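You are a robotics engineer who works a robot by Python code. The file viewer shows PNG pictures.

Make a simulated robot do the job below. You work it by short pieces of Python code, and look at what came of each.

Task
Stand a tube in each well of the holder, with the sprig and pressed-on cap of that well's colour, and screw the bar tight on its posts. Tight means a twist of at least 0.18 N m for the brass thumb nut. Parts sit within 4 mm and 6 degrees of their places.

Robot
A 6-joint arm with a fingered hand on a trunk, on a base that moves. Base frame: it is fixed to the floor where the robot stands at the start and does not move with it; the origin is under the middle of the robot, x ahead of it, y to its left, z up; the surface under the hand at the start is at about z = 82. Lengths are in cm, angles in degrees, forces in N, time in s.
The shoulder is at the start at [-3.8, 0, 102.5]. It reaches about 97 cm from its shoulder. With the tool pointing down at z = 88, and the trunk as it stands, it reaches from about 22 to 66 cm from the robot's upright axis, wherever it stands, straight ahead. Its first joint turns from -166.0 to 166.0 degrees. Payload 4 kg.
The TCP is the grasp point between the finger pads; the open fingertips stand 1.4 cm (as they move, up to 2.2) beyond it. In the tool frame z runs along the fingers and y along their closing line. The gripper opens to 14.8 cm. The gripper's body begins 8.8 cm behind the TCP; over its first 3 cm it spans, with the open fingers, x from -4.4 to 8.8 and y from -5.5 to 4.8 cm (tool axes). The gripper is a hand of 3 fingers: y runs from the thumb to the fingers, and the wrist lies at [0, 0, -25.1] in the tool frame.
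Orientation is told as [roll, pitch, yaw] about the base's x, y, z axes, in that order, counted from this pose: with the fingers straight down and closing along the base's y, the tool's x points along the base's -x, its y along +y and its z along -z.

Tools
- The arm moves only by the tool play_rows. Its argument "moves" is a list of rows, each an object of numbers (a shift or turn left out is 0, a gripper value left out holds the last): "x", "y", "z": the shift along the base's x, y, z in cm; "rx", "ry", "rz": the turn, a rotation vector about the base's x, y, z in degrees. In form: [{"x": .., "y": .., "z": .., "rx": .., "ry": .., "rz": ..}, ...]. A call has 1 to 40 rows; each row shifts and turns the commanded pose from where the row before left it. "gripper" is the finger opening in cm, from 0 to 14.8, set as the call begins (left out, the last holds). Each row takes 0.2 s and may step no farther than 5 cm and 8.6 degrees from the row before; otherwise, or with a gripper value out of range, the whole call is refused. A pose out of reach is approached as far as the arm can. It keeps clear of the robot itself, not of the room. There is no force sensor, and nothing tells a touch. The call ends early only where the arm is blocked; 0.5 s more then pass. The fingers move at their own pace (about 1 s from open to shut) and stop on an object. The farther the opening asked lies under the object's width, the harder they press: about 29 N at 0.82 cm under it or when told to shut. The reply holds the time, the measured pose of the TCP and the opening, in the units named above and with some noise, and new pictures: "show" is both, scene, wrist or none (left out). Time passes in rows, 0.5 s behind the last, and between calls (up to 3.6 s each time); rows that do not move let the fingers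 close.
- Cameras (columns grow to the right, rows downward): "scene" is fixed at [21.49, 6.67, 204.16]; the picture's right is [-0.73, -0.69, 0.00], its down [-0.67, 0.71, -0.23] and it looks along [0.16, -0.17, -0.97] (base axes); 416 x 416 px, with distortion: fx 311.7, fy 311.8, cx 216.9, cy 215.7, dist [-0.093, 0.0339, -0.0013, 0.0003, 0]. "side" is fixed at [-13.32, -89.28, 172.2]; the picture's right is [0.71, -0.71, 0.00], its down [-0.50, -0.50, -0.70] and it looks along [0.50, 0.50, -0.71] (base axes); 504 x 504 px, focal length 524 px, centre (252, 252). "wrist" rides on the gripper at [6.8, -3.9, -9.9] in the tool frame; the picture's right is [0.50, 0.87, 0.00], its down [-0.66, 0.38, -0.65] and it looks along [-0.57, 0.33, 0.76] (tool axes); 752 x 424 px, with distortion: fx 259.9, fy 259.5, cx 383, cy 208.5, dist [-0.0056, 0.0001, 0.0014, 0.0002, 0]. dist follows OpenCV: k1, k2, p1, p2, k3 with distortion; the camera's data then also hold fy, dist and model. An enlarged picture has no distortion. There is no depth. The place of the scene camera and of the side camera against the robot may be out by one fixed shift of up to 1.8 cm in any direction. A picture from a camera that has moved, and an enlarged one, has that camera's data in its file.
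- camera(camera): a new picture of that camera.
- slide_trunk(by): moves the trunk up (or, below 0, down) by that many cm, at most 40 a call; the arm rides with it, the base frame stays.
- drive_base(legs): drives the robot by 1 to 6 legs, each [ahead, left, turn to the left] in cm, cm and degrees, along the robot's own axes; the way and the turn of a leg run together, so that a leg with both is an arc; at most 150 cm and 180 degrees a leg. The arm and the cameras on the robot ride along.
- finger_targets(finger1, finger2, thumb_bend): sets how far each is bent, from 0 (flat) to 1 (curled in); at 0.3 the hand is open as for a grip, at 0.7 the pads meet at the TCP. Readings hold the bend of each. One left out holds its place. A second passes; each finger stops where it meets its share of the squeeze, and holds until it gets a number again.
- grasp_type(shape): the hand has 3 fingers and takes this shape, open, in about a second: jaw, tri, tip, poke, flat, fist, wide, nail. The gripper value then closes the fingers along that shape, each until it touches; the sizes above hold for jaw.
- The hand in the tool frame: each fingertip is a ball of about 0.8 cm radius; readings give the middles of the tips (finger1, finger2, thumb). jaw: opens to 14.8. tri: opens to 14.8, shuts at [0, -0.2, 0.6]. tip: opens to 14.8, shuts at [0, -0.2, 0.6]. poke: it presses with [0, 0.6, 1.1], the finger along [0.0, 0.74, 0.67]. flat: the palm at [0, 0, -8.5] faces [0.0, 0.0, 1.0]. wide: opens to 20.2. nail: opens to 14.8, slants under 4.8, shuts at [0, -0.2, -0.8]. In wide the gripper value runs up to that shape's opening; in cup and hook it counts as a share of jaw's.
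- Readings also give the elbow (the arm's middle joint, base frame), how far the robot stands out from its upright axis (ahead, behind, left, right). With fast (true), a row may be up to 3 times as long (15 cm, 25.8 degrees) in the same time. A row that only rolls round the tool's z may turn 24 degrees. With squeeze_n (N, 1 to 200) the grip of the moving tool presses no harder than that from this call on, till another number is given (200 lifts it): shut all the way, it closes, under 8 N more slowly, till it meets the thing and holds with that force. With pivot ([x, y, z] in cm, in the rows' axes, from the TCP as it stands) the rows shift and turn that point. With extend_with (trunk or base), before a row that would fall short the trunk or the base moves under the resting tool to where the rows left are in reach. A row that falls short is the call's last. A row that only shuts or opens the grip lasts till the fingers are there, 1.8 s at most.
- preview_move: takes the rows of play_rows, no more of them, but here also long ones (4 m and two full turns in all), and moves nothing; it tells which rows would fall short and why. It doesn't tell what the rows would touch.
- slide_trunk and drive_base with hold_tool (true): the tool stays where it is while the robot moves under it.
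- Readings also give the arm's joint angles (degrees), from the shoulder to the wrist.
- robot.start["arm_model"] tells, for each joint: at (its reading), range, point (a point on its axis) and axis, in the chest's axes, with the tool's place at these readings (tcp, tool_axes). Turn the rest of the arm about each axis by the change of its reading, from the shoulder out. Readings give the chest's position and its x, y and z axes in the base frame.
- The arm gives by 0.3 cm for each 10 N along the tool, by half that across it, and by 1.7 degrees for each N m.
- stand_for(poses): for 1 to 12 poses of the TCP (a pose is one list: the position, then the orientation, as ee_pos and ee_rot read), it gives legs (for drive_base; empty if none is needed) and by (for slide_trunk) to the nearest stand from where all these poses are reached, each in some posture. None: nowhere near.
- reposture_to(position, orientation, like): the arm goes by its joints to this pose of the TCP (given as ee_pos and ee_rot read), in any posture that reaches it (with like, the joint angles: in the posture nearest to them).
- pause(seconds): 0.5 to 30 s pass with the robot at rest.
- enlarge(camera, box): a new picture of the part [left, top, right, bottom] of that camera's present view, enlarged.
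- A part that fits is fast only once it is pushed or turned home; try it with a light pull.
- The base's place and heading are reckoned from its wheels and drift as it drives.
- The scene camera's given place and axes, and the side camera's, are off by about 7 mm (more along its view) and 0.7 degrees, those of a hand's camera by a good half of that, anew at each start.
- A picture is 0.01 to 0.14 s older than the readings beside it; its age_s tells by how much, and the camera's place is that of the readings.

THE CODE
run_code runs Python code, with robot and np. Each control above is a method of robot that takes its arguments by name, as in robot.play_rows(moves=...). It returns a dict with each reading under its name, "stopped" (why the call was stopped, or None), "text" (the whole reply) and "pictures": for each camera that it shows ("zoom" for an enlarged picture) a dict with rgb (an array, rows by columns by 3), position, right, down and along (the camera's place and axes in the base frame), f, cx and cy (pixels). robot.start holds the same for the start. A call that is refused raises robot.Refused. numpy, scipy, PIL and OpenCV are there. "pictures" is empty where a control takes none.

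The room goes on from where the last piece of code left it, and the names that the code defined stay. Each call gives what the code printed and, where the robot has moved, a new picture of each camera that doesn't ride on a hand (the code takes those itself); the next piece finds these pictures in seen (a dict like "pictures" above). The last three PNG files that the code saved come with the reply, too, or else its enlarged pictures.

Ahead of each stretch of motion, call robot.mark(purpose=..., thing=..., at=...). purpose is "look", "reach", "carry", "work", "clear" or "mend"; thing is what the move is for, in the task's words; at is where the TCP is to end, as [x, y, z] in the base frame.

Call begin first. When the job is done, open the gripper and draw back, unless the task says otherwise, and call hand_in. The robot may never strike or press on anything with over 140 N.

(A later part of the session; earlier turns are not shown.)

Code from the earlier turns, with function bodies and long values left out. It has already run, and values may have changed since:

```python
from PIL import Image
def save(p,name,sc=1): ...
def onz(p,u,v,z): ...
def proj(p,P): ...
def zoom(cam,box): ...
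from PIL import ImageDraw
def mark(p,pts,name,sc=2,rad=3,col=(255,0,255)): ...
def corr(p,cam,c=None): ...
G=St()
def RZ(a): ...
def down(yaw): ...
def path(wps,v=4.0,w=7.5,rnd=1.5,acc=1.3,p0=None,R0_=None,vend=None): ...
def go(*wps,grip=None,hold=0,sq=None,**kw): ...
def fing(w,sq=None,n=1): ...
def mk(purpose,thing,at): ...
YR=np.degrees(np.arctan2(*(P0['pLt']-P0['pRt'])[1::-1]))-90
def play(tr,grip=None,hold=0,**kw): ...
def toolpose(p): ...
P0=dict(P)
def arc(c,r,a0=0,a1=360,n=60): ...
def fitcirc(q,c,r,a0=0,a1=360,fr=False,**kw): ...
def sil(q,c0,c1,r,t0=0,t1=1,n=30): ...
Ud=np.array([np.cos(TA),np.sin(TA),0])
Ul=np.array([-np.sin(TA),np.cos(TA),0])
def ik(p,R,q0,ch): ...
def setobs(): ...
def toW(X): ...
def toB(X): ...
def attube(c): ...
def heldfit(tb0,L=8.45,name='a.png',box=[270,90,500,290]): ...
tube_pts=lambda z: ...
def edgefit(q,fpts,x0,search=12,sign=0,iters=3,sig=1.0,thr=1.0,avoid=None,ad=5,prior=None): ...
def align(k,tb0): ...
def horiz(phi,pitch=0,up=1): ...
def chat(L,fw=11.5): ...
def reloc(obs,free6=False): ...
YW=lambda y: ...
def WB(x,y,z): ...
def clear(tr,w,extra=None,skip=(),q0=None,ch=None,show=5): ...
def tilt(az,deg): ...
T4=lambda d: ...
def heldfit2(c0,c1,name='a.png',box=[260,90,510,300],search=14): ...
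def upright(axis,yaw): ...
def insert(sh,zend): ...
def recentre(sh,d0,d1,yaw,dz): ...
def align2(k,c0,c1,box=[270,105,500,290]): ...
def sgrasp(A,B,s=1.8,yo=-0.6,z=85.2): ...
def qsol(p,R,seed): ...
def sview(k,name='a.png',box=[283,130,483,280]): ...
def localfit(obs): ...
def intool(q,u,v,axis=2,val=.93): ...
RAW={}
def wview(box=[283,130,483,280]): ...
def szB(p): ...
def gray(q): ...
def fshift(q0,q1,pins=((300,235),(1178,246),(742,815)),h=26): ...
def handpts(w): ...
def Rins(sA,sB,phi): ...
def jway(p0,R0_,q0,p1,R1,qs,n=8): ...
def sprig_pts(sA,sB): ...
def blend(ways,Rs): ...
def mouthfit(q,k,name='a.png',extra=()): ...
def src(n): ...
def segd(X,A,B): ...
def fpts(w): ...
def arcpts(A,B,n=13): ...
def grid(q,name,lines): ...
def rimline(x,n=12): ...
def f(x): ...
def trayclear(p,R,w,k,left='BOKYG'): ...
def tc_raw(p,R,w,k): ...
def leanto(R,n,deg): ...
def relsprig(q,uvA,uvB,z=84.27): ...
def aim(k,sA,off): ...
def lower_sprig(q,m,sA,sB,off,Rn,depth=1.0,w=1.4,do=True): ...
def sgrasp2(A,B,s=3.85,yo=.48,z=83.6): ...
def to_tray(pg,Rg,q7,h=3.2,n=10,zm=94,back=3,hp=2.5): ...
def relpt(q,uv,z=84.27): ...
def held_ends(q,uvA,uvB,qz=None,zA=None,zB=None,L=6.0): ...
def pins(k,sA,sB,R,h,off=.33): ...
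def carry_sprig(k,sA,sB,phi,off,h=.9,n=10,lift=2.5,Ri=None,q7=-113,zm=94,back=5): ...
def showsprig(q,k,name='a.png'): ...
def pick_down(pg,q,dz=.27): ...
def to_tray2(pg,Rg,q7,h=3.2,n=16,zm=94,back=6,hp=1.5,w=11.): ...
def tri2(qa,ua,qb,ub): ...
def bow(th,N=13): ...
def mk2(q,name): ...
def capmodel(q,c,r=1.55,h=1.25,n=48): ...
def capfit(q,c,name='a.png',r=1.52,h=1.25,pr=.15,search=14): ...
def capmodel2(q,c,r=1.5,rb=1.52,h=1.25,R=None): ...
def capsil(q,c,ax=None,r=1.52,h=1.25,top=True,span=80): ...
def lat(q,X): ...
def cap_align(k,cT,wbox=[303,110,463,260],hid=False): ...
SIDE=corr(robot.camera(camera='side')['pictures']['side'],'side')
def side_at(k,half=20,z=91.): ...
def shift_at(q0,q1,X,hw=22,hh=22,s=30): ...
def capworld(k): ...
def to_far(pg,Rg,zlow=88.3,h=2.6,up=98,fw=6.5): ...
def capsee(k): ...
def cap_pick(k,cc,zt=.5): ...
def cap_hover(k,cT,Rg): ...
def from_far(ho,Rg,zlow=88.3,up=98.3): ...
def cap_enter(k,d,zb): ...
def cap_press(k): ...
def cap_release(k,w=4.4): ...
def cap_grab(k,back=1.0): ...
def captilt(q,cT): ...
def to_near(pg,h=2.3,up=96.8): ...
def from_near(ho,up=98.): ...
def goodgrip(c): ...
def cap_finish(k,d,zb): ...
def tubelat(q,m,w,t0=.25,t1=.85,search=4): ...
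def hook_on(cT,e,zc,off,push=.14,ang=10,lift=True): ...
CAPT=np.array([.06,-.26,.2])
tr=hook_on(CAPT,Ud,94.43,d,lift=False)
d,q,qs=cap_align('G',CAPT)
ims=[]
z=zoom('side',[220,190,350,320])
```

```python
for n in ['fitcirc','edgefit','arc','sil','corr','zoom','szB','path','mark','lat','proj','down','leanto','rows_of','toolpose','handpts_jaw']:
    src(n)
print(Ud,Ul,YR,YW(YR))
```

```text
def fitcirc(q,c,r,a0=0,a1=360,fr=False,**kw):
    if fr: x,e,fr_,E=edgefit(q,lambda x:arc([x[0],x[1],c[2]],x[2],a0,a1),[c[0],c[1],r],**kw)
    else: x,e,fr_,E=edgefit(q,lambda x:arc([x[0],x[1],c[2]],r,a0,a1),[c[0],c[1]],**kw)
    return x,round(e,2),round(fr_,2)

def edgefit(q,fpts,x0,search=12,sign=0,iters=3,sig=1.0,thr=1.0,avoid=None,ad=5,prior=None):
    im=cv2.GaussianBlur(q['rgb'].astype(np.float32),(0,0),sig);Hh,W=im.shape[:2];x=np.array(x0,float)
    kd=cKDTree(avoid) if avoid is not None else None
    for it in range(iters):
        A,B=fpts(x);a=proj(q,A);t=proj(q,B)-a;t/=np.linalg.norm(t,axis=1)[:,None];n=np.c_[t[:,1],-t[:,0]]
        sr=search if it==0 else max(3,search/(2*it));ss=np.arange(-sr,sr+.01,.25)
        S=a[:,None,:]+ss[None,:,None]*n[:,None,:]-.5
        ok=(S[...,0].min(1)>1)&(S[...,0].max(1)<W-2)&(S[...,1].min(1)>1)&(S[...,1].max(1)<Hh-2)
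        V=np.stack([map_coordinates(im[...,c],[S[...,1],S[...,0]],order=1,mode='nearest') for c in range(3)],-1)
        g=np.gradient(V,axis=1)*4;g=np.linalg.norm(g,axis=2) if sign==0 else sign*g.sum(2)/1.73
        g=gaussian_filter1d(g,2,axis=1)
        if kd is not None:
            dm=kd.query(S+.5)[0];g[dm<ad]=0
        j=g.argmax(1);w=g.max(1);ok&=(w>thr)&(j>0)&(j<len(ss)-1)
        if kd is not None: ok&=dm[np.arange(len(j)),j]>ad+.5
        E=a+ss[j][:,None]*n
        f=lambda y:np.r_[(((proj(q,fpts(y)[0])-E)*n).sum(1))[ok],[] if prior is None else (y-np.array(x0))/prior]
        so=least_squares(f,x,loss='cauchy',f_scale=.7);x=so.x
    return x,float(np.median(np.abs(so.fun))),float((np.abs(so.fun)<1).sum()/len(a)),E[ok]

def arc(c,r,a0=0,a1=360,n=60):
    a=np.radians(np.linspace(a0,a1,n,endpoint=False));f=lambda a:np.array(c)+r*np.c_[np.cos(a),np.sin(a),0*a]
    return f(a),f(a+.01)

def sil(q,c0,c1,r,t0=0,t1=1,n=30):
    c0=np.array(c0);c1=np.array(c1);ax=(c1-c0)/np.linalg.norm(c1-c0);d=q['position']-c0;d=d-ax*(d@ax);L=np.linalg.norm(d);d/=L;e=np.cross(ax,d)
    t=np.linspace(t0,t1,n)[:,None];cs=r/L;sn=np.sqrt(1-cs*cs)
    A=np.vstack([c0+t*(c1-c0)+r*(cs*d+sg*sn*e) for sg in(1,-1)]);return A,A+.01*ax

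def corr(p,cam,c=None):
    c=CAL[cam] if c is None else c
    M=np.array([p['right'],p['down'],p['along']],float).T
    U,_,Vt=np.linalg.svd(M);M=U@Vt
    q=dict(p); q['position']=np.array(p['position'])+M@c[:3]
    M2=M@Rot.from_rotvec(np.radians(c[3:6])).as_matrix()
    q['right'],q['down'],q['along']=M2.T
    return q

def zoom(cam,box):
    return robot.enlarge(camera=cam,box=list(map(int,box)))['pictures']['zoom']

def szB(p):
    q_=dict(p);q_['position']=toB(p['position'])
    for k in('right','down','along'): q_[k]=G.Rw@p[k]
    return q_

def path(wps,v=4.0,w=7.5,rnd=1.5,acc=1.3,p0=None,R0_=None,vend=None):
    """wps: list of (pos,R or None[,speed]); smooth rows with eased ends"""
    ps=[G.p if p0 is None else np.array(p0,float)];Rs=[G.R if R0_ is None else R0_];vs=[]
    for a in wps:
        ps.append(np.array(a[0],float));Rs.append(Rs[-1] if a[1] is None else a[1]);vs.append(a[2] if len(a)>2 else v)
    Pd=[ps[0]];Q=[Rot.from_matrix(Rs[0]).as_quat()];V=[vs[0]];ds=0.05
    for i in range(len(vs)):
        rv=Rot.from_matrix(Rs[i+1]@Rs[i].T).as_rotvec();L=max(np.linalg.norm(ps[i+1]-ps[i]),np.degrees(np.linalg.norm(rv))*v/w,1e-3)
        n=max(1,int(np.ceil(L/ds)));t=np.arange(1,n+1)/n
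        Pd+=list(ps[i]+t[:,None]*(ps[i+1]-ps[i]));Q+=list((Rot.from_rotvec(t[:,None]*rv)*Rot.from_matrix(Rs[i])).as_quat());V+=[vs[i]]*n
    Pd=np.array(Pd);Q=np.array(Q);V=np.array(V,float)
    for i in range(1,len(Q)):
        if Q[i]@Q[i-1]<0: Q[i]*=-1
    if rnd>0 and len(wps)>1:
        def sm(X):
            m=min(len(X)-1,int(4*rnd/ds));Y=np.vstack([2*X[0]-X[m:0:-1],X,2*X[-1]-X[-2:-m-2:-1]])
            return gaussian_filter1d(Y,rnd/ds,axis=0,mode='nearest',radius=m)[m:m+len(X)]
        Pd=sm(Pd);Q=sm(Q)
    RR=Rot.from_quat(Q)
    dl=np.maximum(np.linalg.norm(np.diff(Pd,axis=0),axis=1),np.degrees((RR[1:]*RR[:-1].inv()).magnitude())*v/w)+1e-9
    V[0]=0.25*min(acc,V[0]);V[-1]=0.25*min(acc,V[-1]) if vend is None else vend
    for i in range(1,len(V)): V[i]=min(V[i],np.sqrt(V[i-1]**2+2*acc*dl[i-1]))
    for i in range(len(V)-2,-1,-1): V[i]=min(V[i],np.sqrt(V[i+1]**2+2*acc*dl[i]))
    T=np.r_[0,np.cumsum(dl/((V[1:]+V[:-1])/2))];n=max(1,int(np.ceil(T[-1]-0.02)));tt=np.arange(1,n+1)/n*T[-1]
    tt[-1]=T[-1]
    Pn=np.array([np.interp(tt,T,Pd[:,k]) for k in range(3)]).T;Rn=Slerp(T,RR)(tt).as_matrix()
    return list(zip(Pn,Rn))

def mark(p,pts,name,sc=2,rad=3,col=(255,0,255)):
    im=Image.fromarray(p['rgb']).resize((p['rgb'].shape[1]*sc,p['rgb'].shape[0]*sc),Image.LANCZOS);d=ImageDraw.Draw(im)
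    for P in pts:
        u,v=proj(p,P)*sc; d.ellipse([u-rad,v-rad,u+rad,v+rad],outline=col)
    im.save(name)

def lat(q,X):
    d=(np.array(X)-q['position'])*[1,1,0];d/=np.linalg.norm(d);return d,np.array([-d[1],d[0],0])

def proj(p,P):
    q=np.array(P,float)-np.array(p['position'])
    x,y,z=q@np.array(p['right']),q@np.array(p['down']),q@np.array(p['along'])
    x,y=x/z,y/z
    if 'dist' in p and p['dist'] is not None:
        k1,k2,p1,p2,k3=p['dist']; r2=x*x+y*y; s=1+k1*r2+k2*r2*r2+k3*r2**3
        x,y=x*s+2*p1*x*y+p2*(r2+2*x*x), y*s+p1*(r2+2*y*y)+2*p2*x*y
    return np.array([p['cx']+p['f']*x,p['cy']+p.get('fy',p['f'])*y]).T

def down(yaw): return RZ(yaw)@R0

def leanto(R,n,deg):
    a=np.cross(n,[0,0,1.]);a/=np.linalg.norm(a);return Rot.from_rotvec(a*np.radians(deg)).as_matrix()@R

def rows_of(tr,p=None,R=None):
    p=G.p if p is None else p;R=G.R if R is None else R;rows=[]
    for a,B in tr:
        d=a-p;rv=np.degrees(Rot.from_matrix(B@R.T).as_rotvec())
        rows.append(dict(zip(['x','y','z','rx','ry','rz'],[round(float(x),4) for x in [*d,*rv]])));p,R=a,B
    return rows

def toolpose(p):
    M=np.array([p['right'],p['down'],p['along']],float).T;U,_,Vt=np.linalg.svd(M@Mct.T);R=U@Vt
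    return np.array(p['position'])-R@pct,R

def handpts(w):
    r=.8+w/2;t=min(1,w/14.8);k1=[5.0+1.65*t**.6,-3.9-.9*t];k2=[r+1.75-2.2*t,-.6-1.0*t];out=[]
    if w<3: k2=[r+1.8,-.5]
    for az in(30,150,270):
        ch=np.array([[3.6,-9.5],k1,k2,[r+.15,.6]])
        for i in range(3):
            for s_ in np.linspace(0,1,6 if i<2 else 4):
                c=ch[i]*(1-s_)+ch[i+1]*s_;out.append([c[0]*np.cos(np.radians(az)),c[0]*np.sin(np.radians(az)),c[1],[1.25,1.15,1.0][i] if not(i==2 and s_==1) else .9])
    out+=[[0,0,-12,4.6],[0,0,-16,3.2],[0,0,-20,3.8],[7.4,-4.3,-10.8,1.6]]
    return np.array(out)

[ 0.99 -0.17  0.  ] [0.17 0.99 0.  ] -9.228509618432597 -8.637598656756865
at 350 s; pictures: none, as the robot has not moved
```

```python
def fixz(cam,XB,h=10):
    "enlarged picture of a fixed camera round a robot-frame point, in the robot frame"
    Xw=toW(np.array(XB,float));base=SIDE if cam=='side' else SCN
    u,v=proj(base,Xw);u,v=round(u),round(v)
    return szB(corr(zoom(cam,[u-h,v-h,u+h,v+h]),cam))
SCN=corr(seen['scene'],'scene')
def panel(items,name,sc=1,cols=2):
    ims=[]
    for q,pts in items:
        im=Image.fromarray(q['rgb']).resize((504*sc,504*sc),Image.LANCZOS);k=504*sc/q['rgb'].shape[1];d=ImageDraw.Draw(im)
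        for P in pts:
            u,v=proj(q,P)*k;d.point([u,v],fill=(255,0,255));d.point([u+1,v],fill=(255,0,255))
        ims.append(np.array(im))
    while len(ims)%cols: ims.append(ims[0]*0)
    Image.fromarray(np.vstack([np.hstack(ims[i:i+cols]) for i in range(0,len(ims),cols)])).save(name)
it=[];HB={}
for k in('h1','h2'):
    for cam in('side','scene'):
        c=toB(P0[k]);q=fixz(cam,c,h=10 if cam=='side' else 6);print(k,cam,q['rgb'].shape,q['f'])
        x,e,fr=fitcirc(q,c,.375,fr=True,search=18,thr=.3,sig=2);print(c,x,e,fr);HB[k,cam]=np.r_[x[:2],c[2]]
        it.append((q,arc([x[0],x[1],c[2]],x[2])[0]))
panel(it,'a.png')
it=[]
for k in('pLt','pRt'):
    for cam in('side','scene'):
        c=toB(P0[k]);q=fixz(cam,c-[0,0,1],h=12 if cam=='side' else 6)
        it.append((q,np.vstack([arc(c,.22,n=20)[0],arc(c-[0,0,2.11],.72)[0]])))
panel(it,'b.png')
```

```text
h1 side (504, 504, 3) 8392.5
[ 55.98 -15.29  85.49] [ 55.96 -15.31   0.38] 0.22 0.87
h1 scene (416, 416, 3) 4463.3
[ 55.98 -15.29  85.49] [ 56.   -15.33   0.66] 0.81 0.32
h2 side (504, 504, 3) 8392.5
[ 50.95 -46.74  85.49] [ 50.95 -46.74   0.41] 0.27 0.87
h2 scene (416, 416, 3) 4463.3
[ 50.95 -46.74  85.49] [ 50.89 -46.71   0.42] 0.18 0.8
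at 350 s; pictures: a.png, b.png
```

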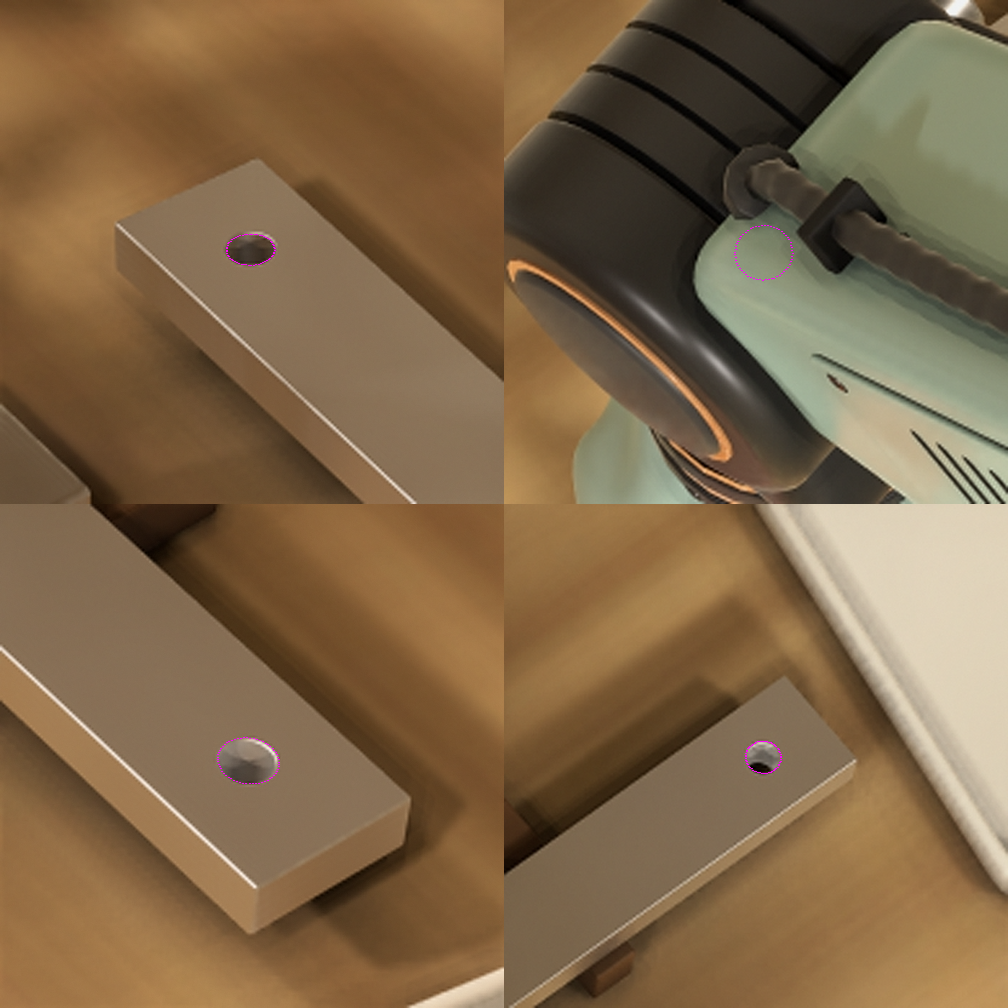

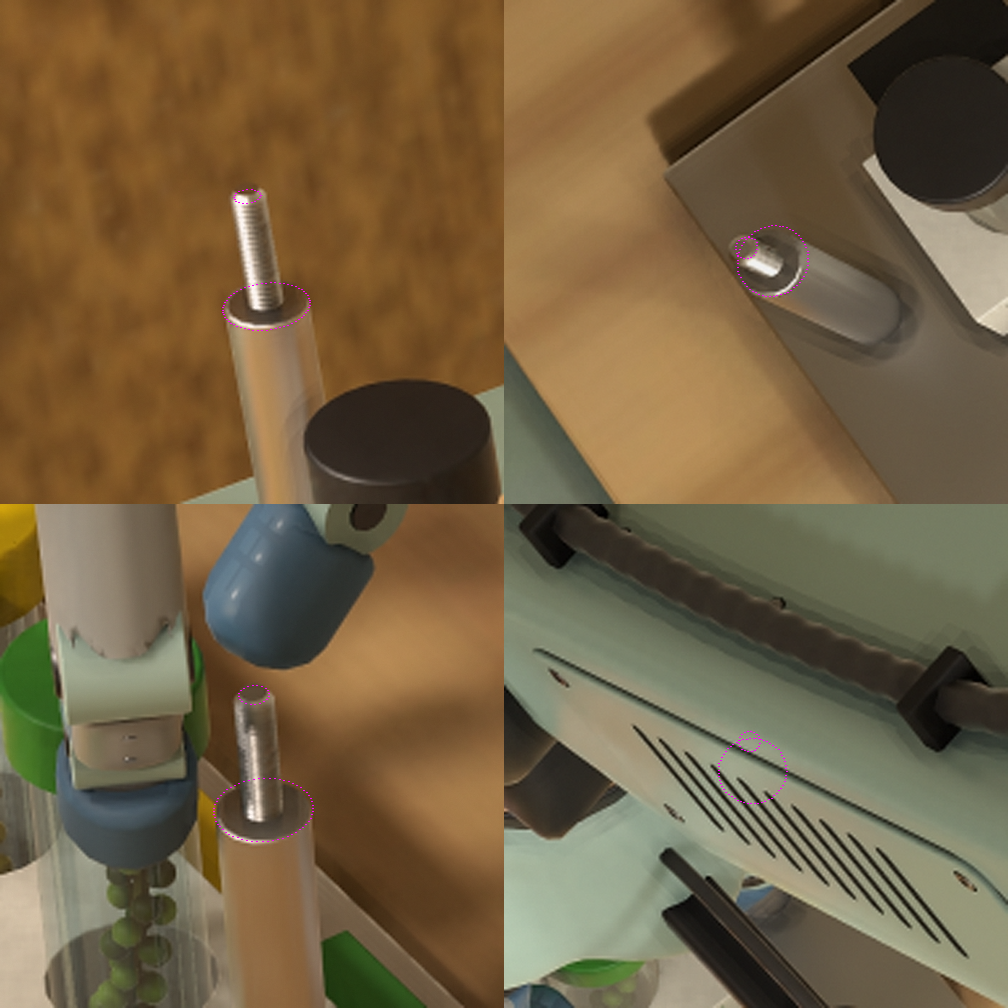

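```python
bc=(HB['h1','side']+HB['h2','side'])/2;bl=HB['h1','side']-HB['h2','side'];LB=np.linalg.norm(bl);bl/=LB;bd=np.array([bl[1],-bl[0],0])
yb=np.degrees(np.arctan2(bd[1],bd[0]));Rb=down(yb-90+.4);print(bc,LB,yb,Rb.round(2))
pg=bc+.7*bd+[.25,-.08,0];pg[2]=85.55
p1=G.p+[0,0,4.4]
p2=pg-3.2*bd+7*bl;p2[2]=95.5
tr=path([(G.p+[0,0,2.5]+.12*Ul,None,1.8),(p1+[0,0,.3],None,2.5),(p1-6*Ul+1.5*Ud+[0,0,.5],RZ(-15)@G.R),(p2,RZ(12)@Rb),(pg+[0,0,6]-.8*bd,Rb),(pg+[0,0,3.6],None,2)],rnd=1.0,v=3.8,w=8.3)
Q,best,e=clear([(p-[.2,0,0],R) for p,R in tr],4.0,show=8)
print([p.round(1) for p,R in tr])
```

```text
[ 53.45 -31.02  85.49] 31.828077102621926 -9.064937479998694 [[ 0.15  0.99  0.  ]
 [ 0.99 -0.15  0.  ]
 [ 0.    0.   -1.  ]]
14 rows; ikerr 0.00 far 54.2 qmin [ -3.   1.  95.  -1.  51. -51.] qmax [ 23.  22. 115.   5.  58. -17.] dq 5.8 [('tY', (0.05, 0)), ('tG', (0.3, 0)), ('studR', (0.33, 0)), ('postR', (0.4, 0)), ('shelf', (2.12, 9)), ('bar', (2.27, 13)), ('tO', (3.71, 0)), ('table', (4.35, 13))]
[array([47.2, -9.6, 94.2]), array([47.2, -9.5, 95.9]), array([ 47.2, -10.2,  97.9]), array([ 47.4, -13. ,  98.1]), array([ 47.8, -15.9,  98.1]), array([ 48.8, -17.7,  97.6]), array([ 49.7, -19.4,  97. ]), array([ 50.7, -21.1,  96.4]), array([ 51.7, -22.8,  95.8]), array([ 52.6, -25.3,  94.7]), array([ 53.1, -28.4,  93. ]), array([ 53.6, -30.6,  91.6]), array([ 54.1, -31.2,  90. ]), array([ 54.4, -31.2,  89.2])]
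at 350 s; pictures: none, as the robot has not moved
```

```python
mk('reach','bar',pg)
play(tr)
r=robot.camera(camera='wrist');wz=r['pictures']['wrist'];q=corr(wz,'wrist');a,B=toolpose(wz)
def barpts(c,yaw,s0=-12,s1=12,n=60,hw=1.32):
    l=RZ(yaw)@[0,1,0];d=RZ(yaw)@[1,0,0];s=np.linspace(s0,s1,n)[:,None]
    A=np.vstack([c+s*l+hw*d,c+s*l-hw*d]);return A,A+.01*l
mark(q,np.vstack([barpts(bc,yb)[0],arc(HB['h2','side'],.4,n=12)[0]]),'a.png',rad=1)
print(a-G.p)
```

```text
t 353.2 pos [54.2, -31.31, 89.19] err [-0.2  -0.1   0.04] [ 0.08 -0.11 -0.64] w 3.76 q [22.7, 22.2, 0.0, 95.1, 5.3, 52.6, -16.1]  
[-0.37 -0.07 -0.11]
at 353 s; pictures: scene, side, a.png
```

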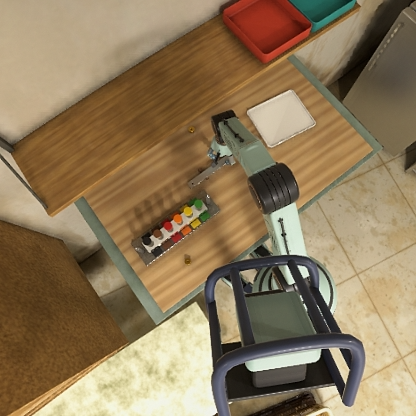

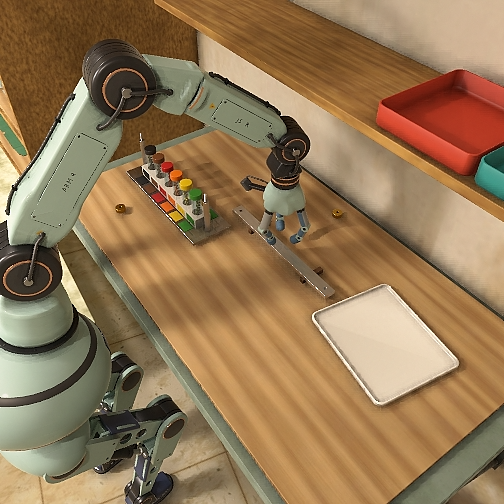

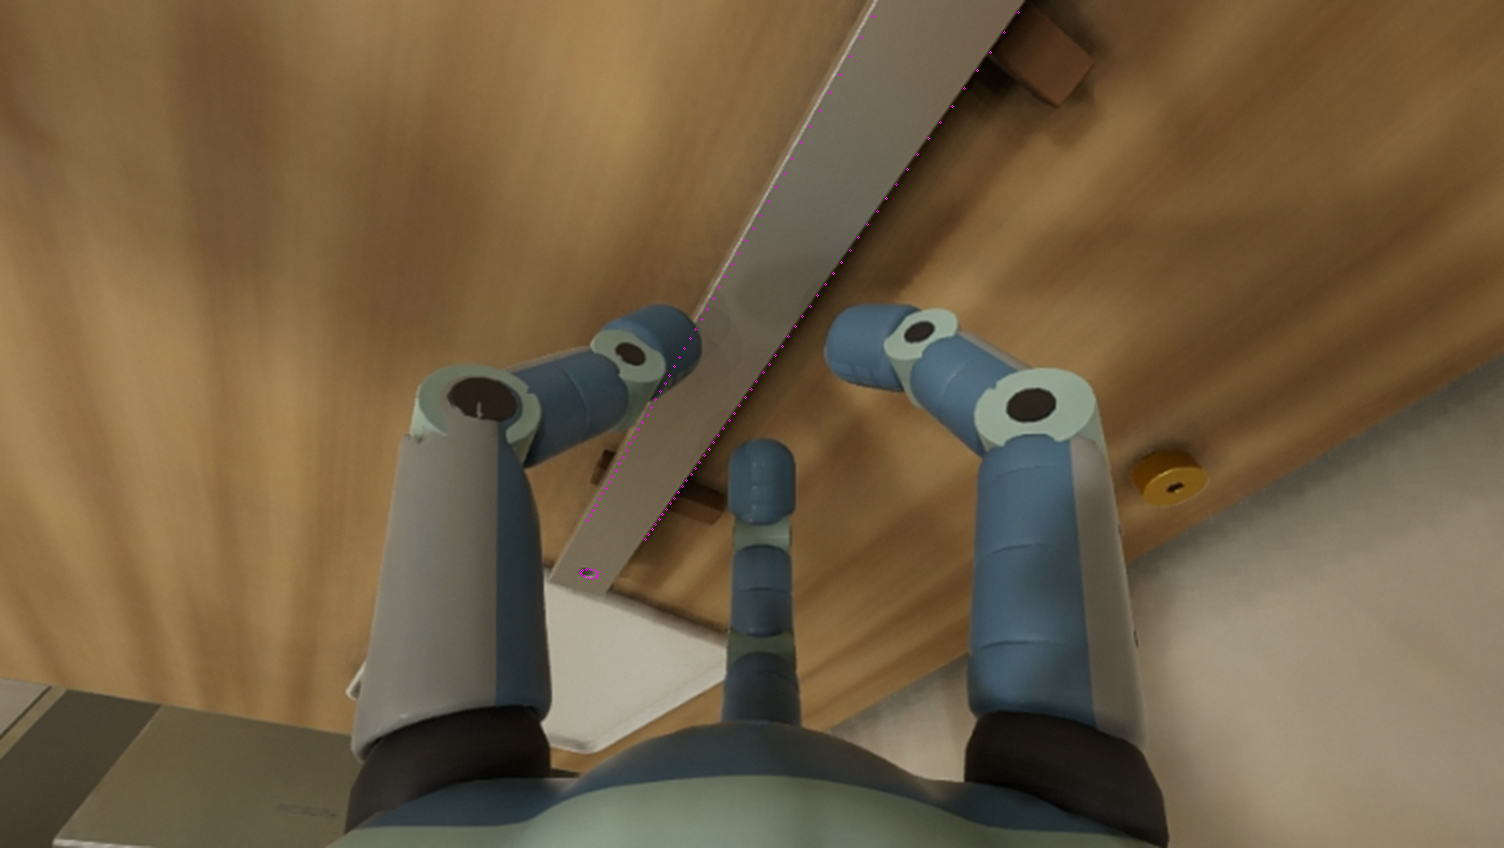

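```python
x,e,fr,E=edgefit(q,lambda x:barpts(bc+x[0]*bd,yb+x[1],hw=x[2]),[-.12,0,1.32],search=3,thr=1.5,sig=.6);print(x,e,fr)
bcw=bc+x[0]*bd;print('bar in tool',B.T@(bcw-a),'yaw in tool',np.degrees(np.arctan2(*(B.T@(RZ(yb+x[1])@[0,1,0]))[[1,0]])))
it=[];ST={};REF={}
def studpts(q,c,rs=.69):
    A1=arc(c-[0,0,2.11],rs);A2=sil(q,c-[0,0,1.7],c-[0,0,.25],.295,n=20)
    return np.vstack([A1[0],A2[0]]),np.vstack([A1[1],A2[1]])
for k in('pLt','pRt'):
    for cam in('side','scene'):
        c=toB(P0[k]);q_=fixz(cam,c-[0,0,1],h=12 if cam=='side' else 6);REF[k,cam]=q_
        xx,e,fr,E=edgefit(q_,lambda x:studpts(q_,np.r_[x[:2],c[2]],x[2]),np.r_[c[:2],.7],search=8,thr=.5,sig=1.5);print(k,cam,xx[:2]-c[:2],xx[2],round(e,2),round(fr,2));ST[k,cam]=np.r_[xx[:2],c[2]]
        it.append((q_,np.vstack([arc(ST[k,cam],.22,n=20)[0],studpts(q_,ST[k,cam],xx[2])[0]])))
panel(it,'b.png')
z=fixz('side',toB(P0['wO'])+[0,0,2],h=45);save(z['rgb'],'c.png',2)
```

```text
[-0.13 -0.21  1.38] 0.26691566229109426 0.625
bar in tool [ 0.16 -0.74  3.55] yaw in tool 0.03254017018371763
pLt side [0.1  0.05] 0.6558402908174445 0.56 0.58
pLt scene [0.07 0.09] 0.6533884858767541 0.46 0.49
pRt side [ 0.01 -0.04] 0.656591382722374 0.68 0.6
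pRt scene [0.   0.06] 0.6561275078872084 0.26 0.67
at 353 s; pictures: b.png, c.png
```

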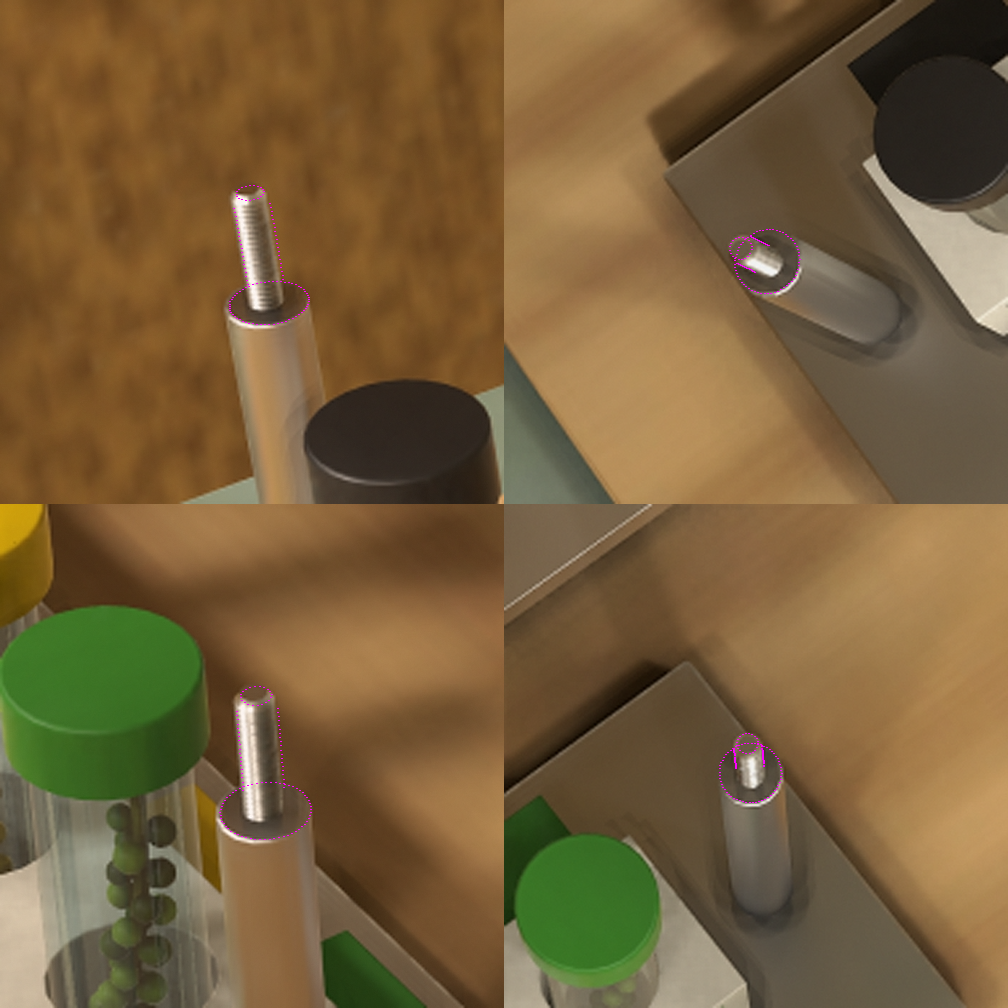

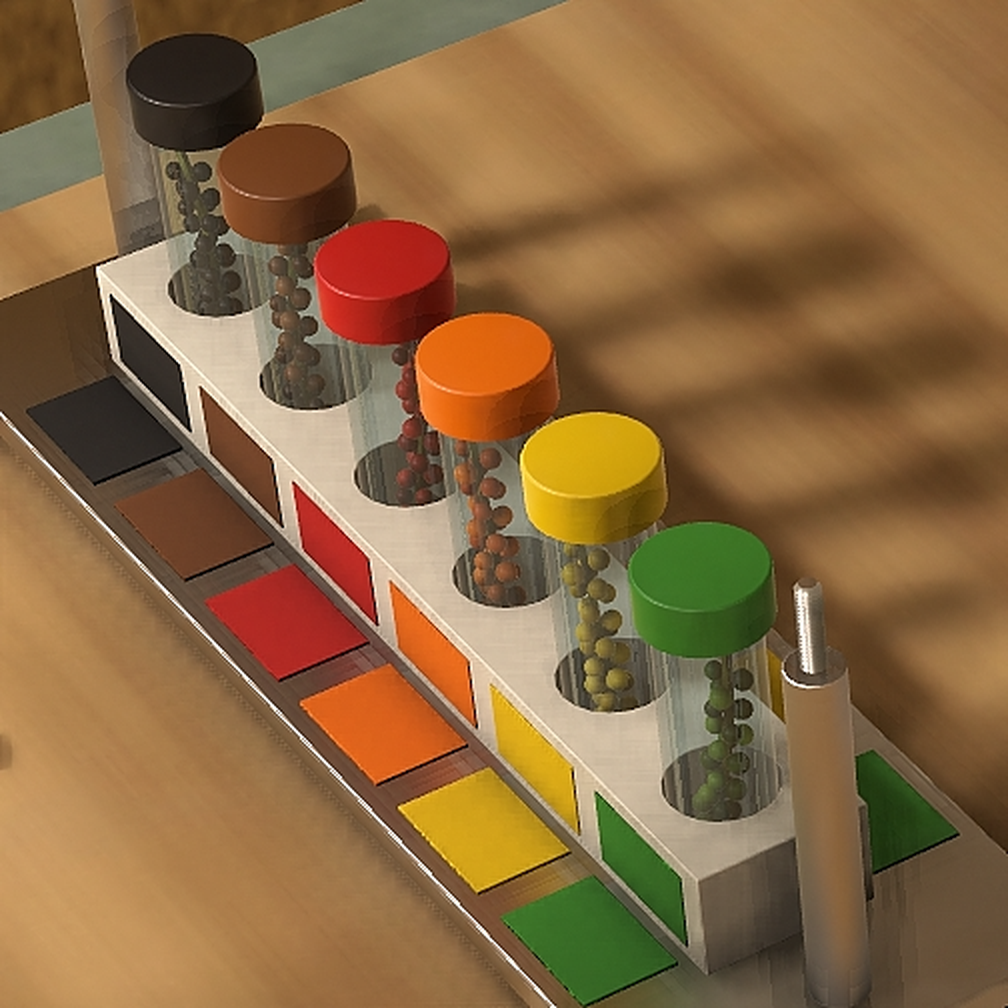

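```python
pg=G.p+.1*bl-[0,0,3.6]
mk('reach','bar',pg)
play(path([(pg+[0,0,1.5],None,1.0),(pg,None,.8)],rnd=.4),grip=6.6)
q=wview([233,60,533,310]);a,B=toolpose(RAW[id(q)])
x,e,fr,E=edgefit(q,lambda x:barpts(bc+x[0]*bd+[0,0,x[2]],yb+x[1],s0=-15,s1=7,hw=1.35),[-.12,0,0],search=6,thr=1.,sig=.8,prior=np.array([2,5,.1]));print(x,e,fr)
bcw=bc+x[0]*bd+[0,0,x[2]];print('bar in tool',B.T@(bcw-a),'yaw in tool',np.degrees(np.arctan2(*(B.T@(RZ(yb+x[1])@[0,1,0]))[[1,0]])),G.r['fingertips'])
mark(q,barpts(bcw,yb+x[1],s0=-15,s1=7,hw=1.35)[0],'a.png',rad=1)
z=fixz('side',bc,h=22);save(z['rgb'],'b.png',1)
```

```text
t 354.7 pos [54.16, -31.1, 85.67] err [-0.25  0.01  0.12] [ 0.07 -0.21 -0.64] w 6.53 q [22.2, 25.1, 0.0, 97.0, 5.6, 47.8, -16.2]  
[-0.12 -0.17 -0.02] 0.23466235686511233 0.7
bar in tool [-0.16 -0.67 -0.14] yaw in tool -0.019767893301182612 [[3.61, 2.08, 0.64], [-3.75, 2.02, 0.61], [0.0, -4.07, 0.65]]
at 355 s; pictures: scene, side, a.png, b.png
```

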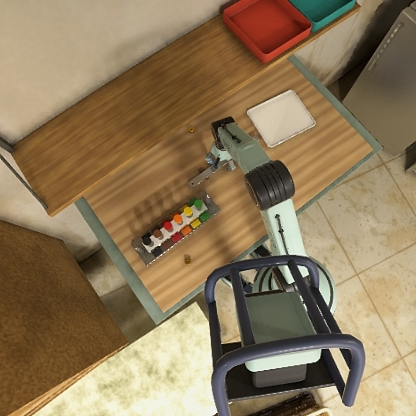

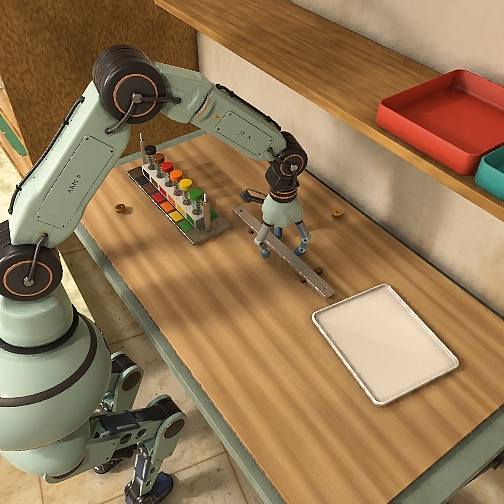

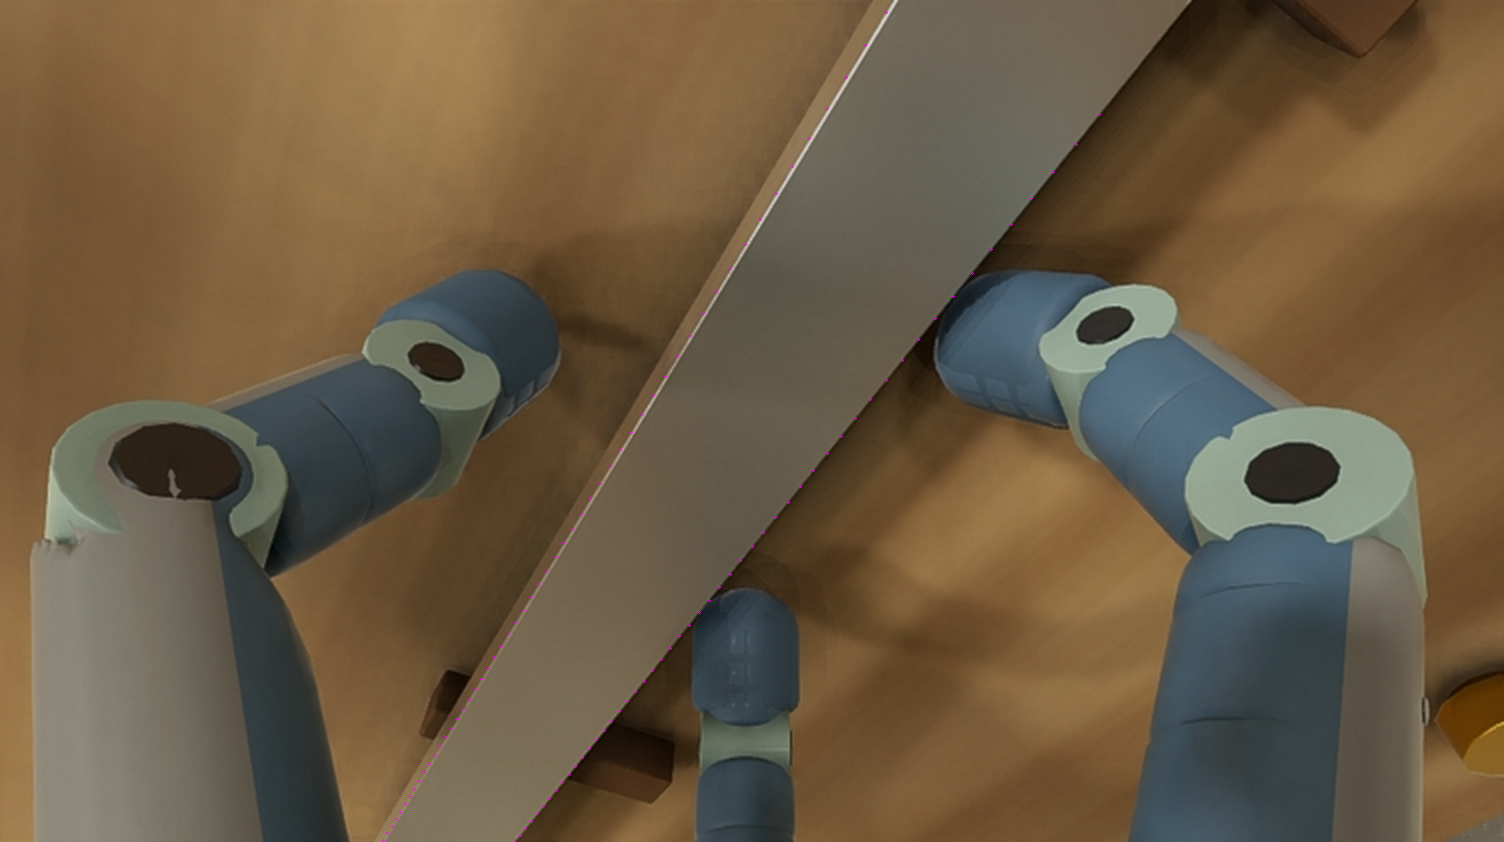

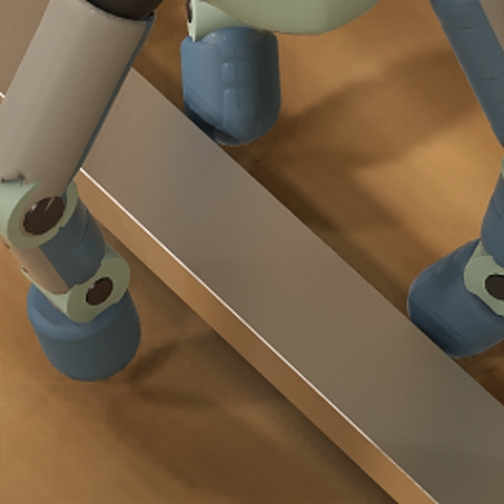

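```python
fing(0,sq=25);print(G.r['fingertips'])
def barsee(guess,cams=('side','scene'),name='a.png',show=True):
    "guess: two hole centres (top face); fits each in the fixed cameras at the guessed height"
    out={};it=[]
    for i,(c,r0) in enumerate(zip(guess,(.375,.405))):
        for cam in cams:
            q_=fixz(cam,c,h=12 if cam=='side' else 6)
            best=None
            for dx in((0,0),(.25,0),(-.25,0),(0,.25),(0,-.25)):
                x,e,fr=fitcirc(q_,c+[*dx,0],r0,search=12,thr=.5,sig=1.5)
                if best is None or fr>best[2]+.03: best=(x,e,fr)
            x,e,fr=best;X=np.r_[x[:2],c[2]];out[i,cam]=(X,fr,q_)
            if show: print('hole',i,cam,(X-c).round(2),e,fr)
            it.append((q_,arc(X,r0)[0]))
    panel(it,name);return out
def tri_rays(obs):
    A=np.zeros((3,3));b=np.zeros(3)
    for X,q_ in obs:
        d=X-q_['position'];d/=np.linalg.norm(d);M=np.eye(3)-np.outer(d,d);A+=M;b+=M@q_['position']
    return np.linalg.solve(A,b)
o=barsee([HB['h1','side'],HB['h2','side']])
```

```text
t 356.2 pos [54.19, -31.1, 85.68] err [-0.22  0.01  0.13] [ 0.07 -0.21 -0.64] w 3.77 q [22.2, 25.0, 0.0, 97.0, 5.6, 47.8, -16.2]  
[[2.23, 1.34, 0.69], [-2.7, 1.52, 0.6], [0.03, -2.67, 0.57]]
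hole 0 side [-0.04 -0.    0.  ] 0.25 0.92
hole 0 scene [-0.03 -0.01  0.  ] 0.58 0.55
hole 1 side [ 0.   -0.01  0.  ] 0.46 0.82
hole 1 scene [-0.05  0.02  0.  ] 0.24 0.65
at 356 s; pictures: scene, side, a.png
```

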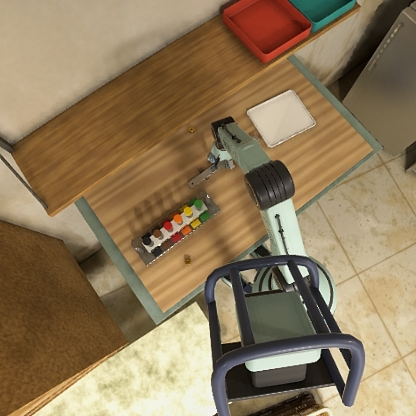

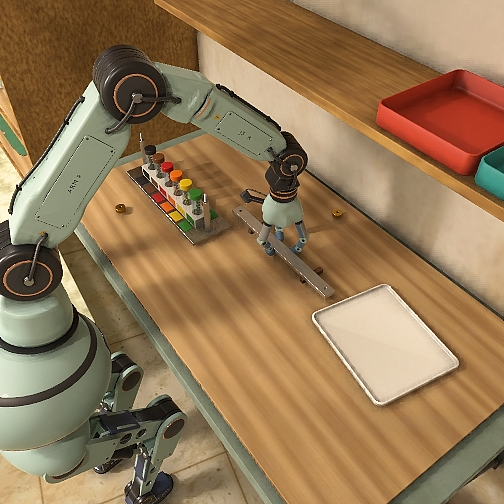

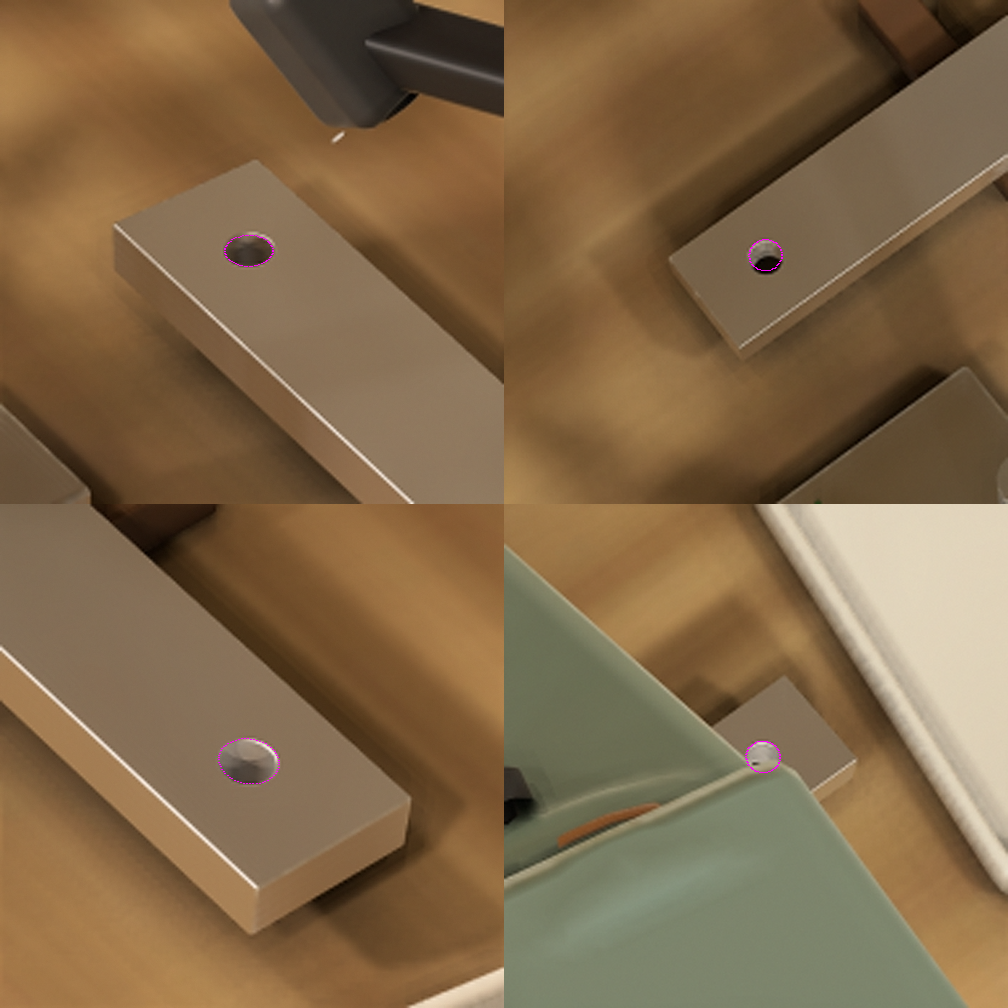

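```python
HT=[G.R.T@(o[i,'side'][0]-G.p) for i in(0,1)];print(HT)
SL=(ST['pLt','side']+ST['pLt','scene'])/2;SR=(ST['pRt','side']+ST['pRt','scene'])/2;print(SL,SR,np.linalg.norm(SL-SR))
pc=(SL+SR)/2;pl=(SL-SR)/np.linalg.norm(SL-SR);pd_=np.array([pl[1],-pl[0],0]);yp=np.degrees(np.arctan2(pd_[1],pd_[0]));print(pc,yp)
mk('carry','bar',pc+.7*pd_-[0,0,1.1])
go((G.p+[0,0,1.2],None,.8),(G.p+[0,0,3]-.5*bd,None,1.2),rnd=.4)
print(G.r['fingertips'])
o=barsee([G.p+G.R@h for h in HT])
print(tri_rays([(o[0,c][0],o[0,c][2]) for c in('side','scene')])-(G.p+G.R@HT[0]))
```

```text
[array([15.85, -0.89,  0.06]), array([-15.98,  -1.07,   0.06])]
[50.87 17.38 95.66] [ 46.02 -14.08  95.66] 31.831365834458534
[48.44  1.65 95.66] -8.773317025436478
t 357.5 pos [53.79, -31.05, 88.43] err [-0.13 -0.01 -0.12] [ 0.07 -0.21 -0.64] w 3.18 q [22.7, 22.0, 0.0, 96.7, 5.5, 51.1, -16.3]  
[[0.48, 0.96, 0.19], [-0.96, 0.96, -0.04], [0.03, -2.67, 0.57]]
hole 0 side [-0.21  0.01  0.  ] 0.77 0.22
hole 0 scene [-0.39 -0.    0.  ] 0.73 0.25
hole 1 side [0.14 0.06 0.  ] 0.5 0.22
hole 1 scene [0.17 0.23 0.  ] 0.63 0.42
[-0.34 -0.03  0.05]
at 357 s; pictures: scene, side, a.png
```

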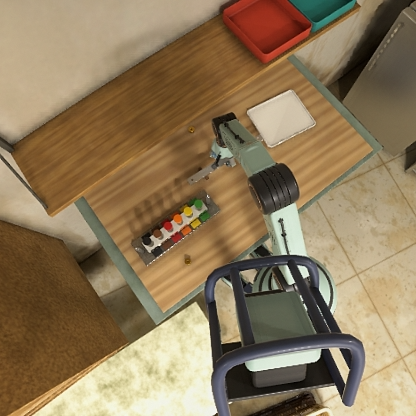

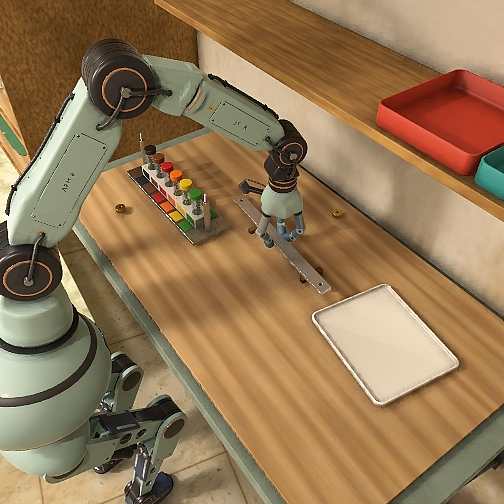

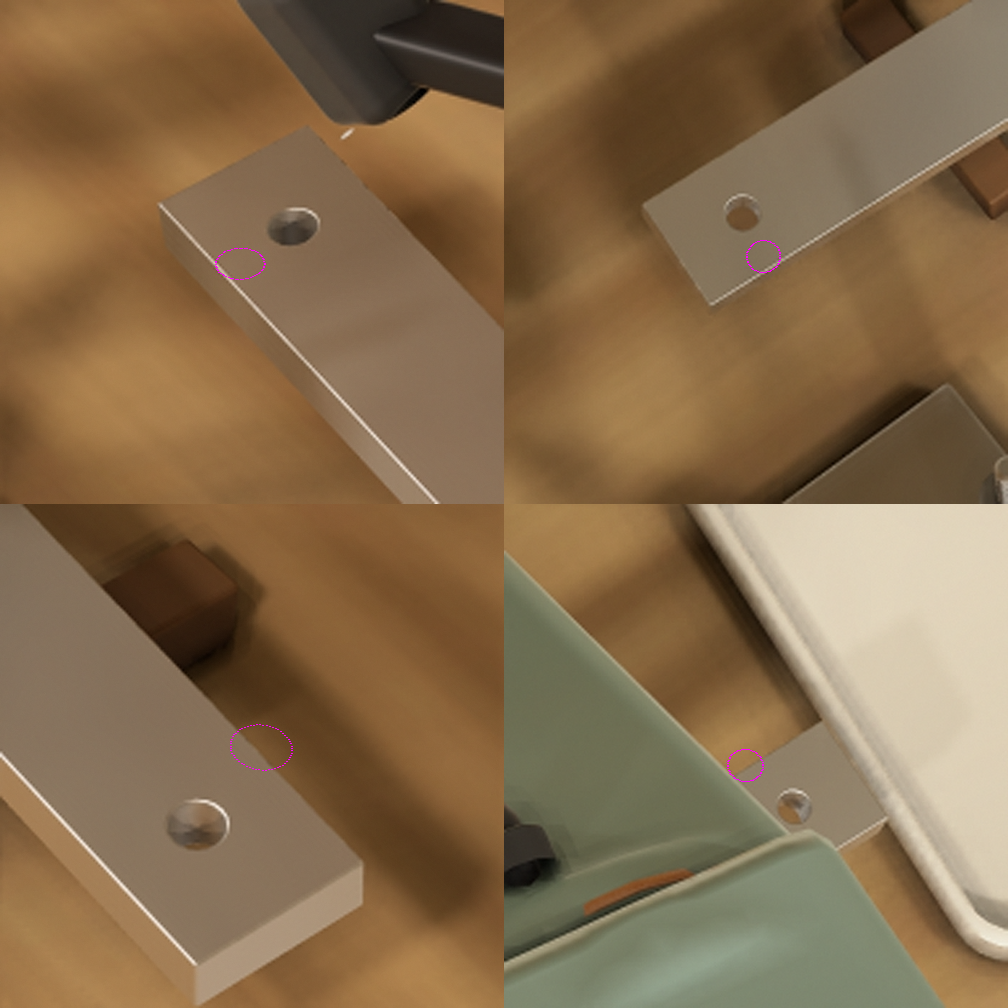

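```python
q=wview([233,60,533,310]);a,B=toolpose(RAW[id(q)]);save(q['rgb'],'b.png',2)
z=fixz('side',G.p-[0,0,.5],h=22);save(z['rgb'],'c.png',2)
g=[onz(o[0,'side'][2],293,226,88.4),onz(o[1,'side'][2],197,320,88.4)]
o=barsee(g)
H0=tri_rays([(o[0,c][0],o[0,c][2]) for c in('side','scene')]);H1=tri_rays([(o[1,c][0],o[1,c][2]) for c in('side','scene')]);print(H0,H1,np.linalg.norm(H0-H1),G.r['bend'])
```

```text
hole 0 side [-0.08 -0.05  0.  ] 0.5 0.62
hole 0 scene [-0.02  0.02  0.  ] 0.61 0.15
hole 1 side [-0.04 -0.01  0.  ] 0.84 0.58
hole 1 scene [0.05 0.38 0.  ] 0.33 0.83
[ 56.5  -15.04  88.33] [ 49.2  -46.66  88.05] 32.45013308976111 [0.71, 0.7, 0.6]
at 357 s; pictures: b.png, c.png, a.png
```

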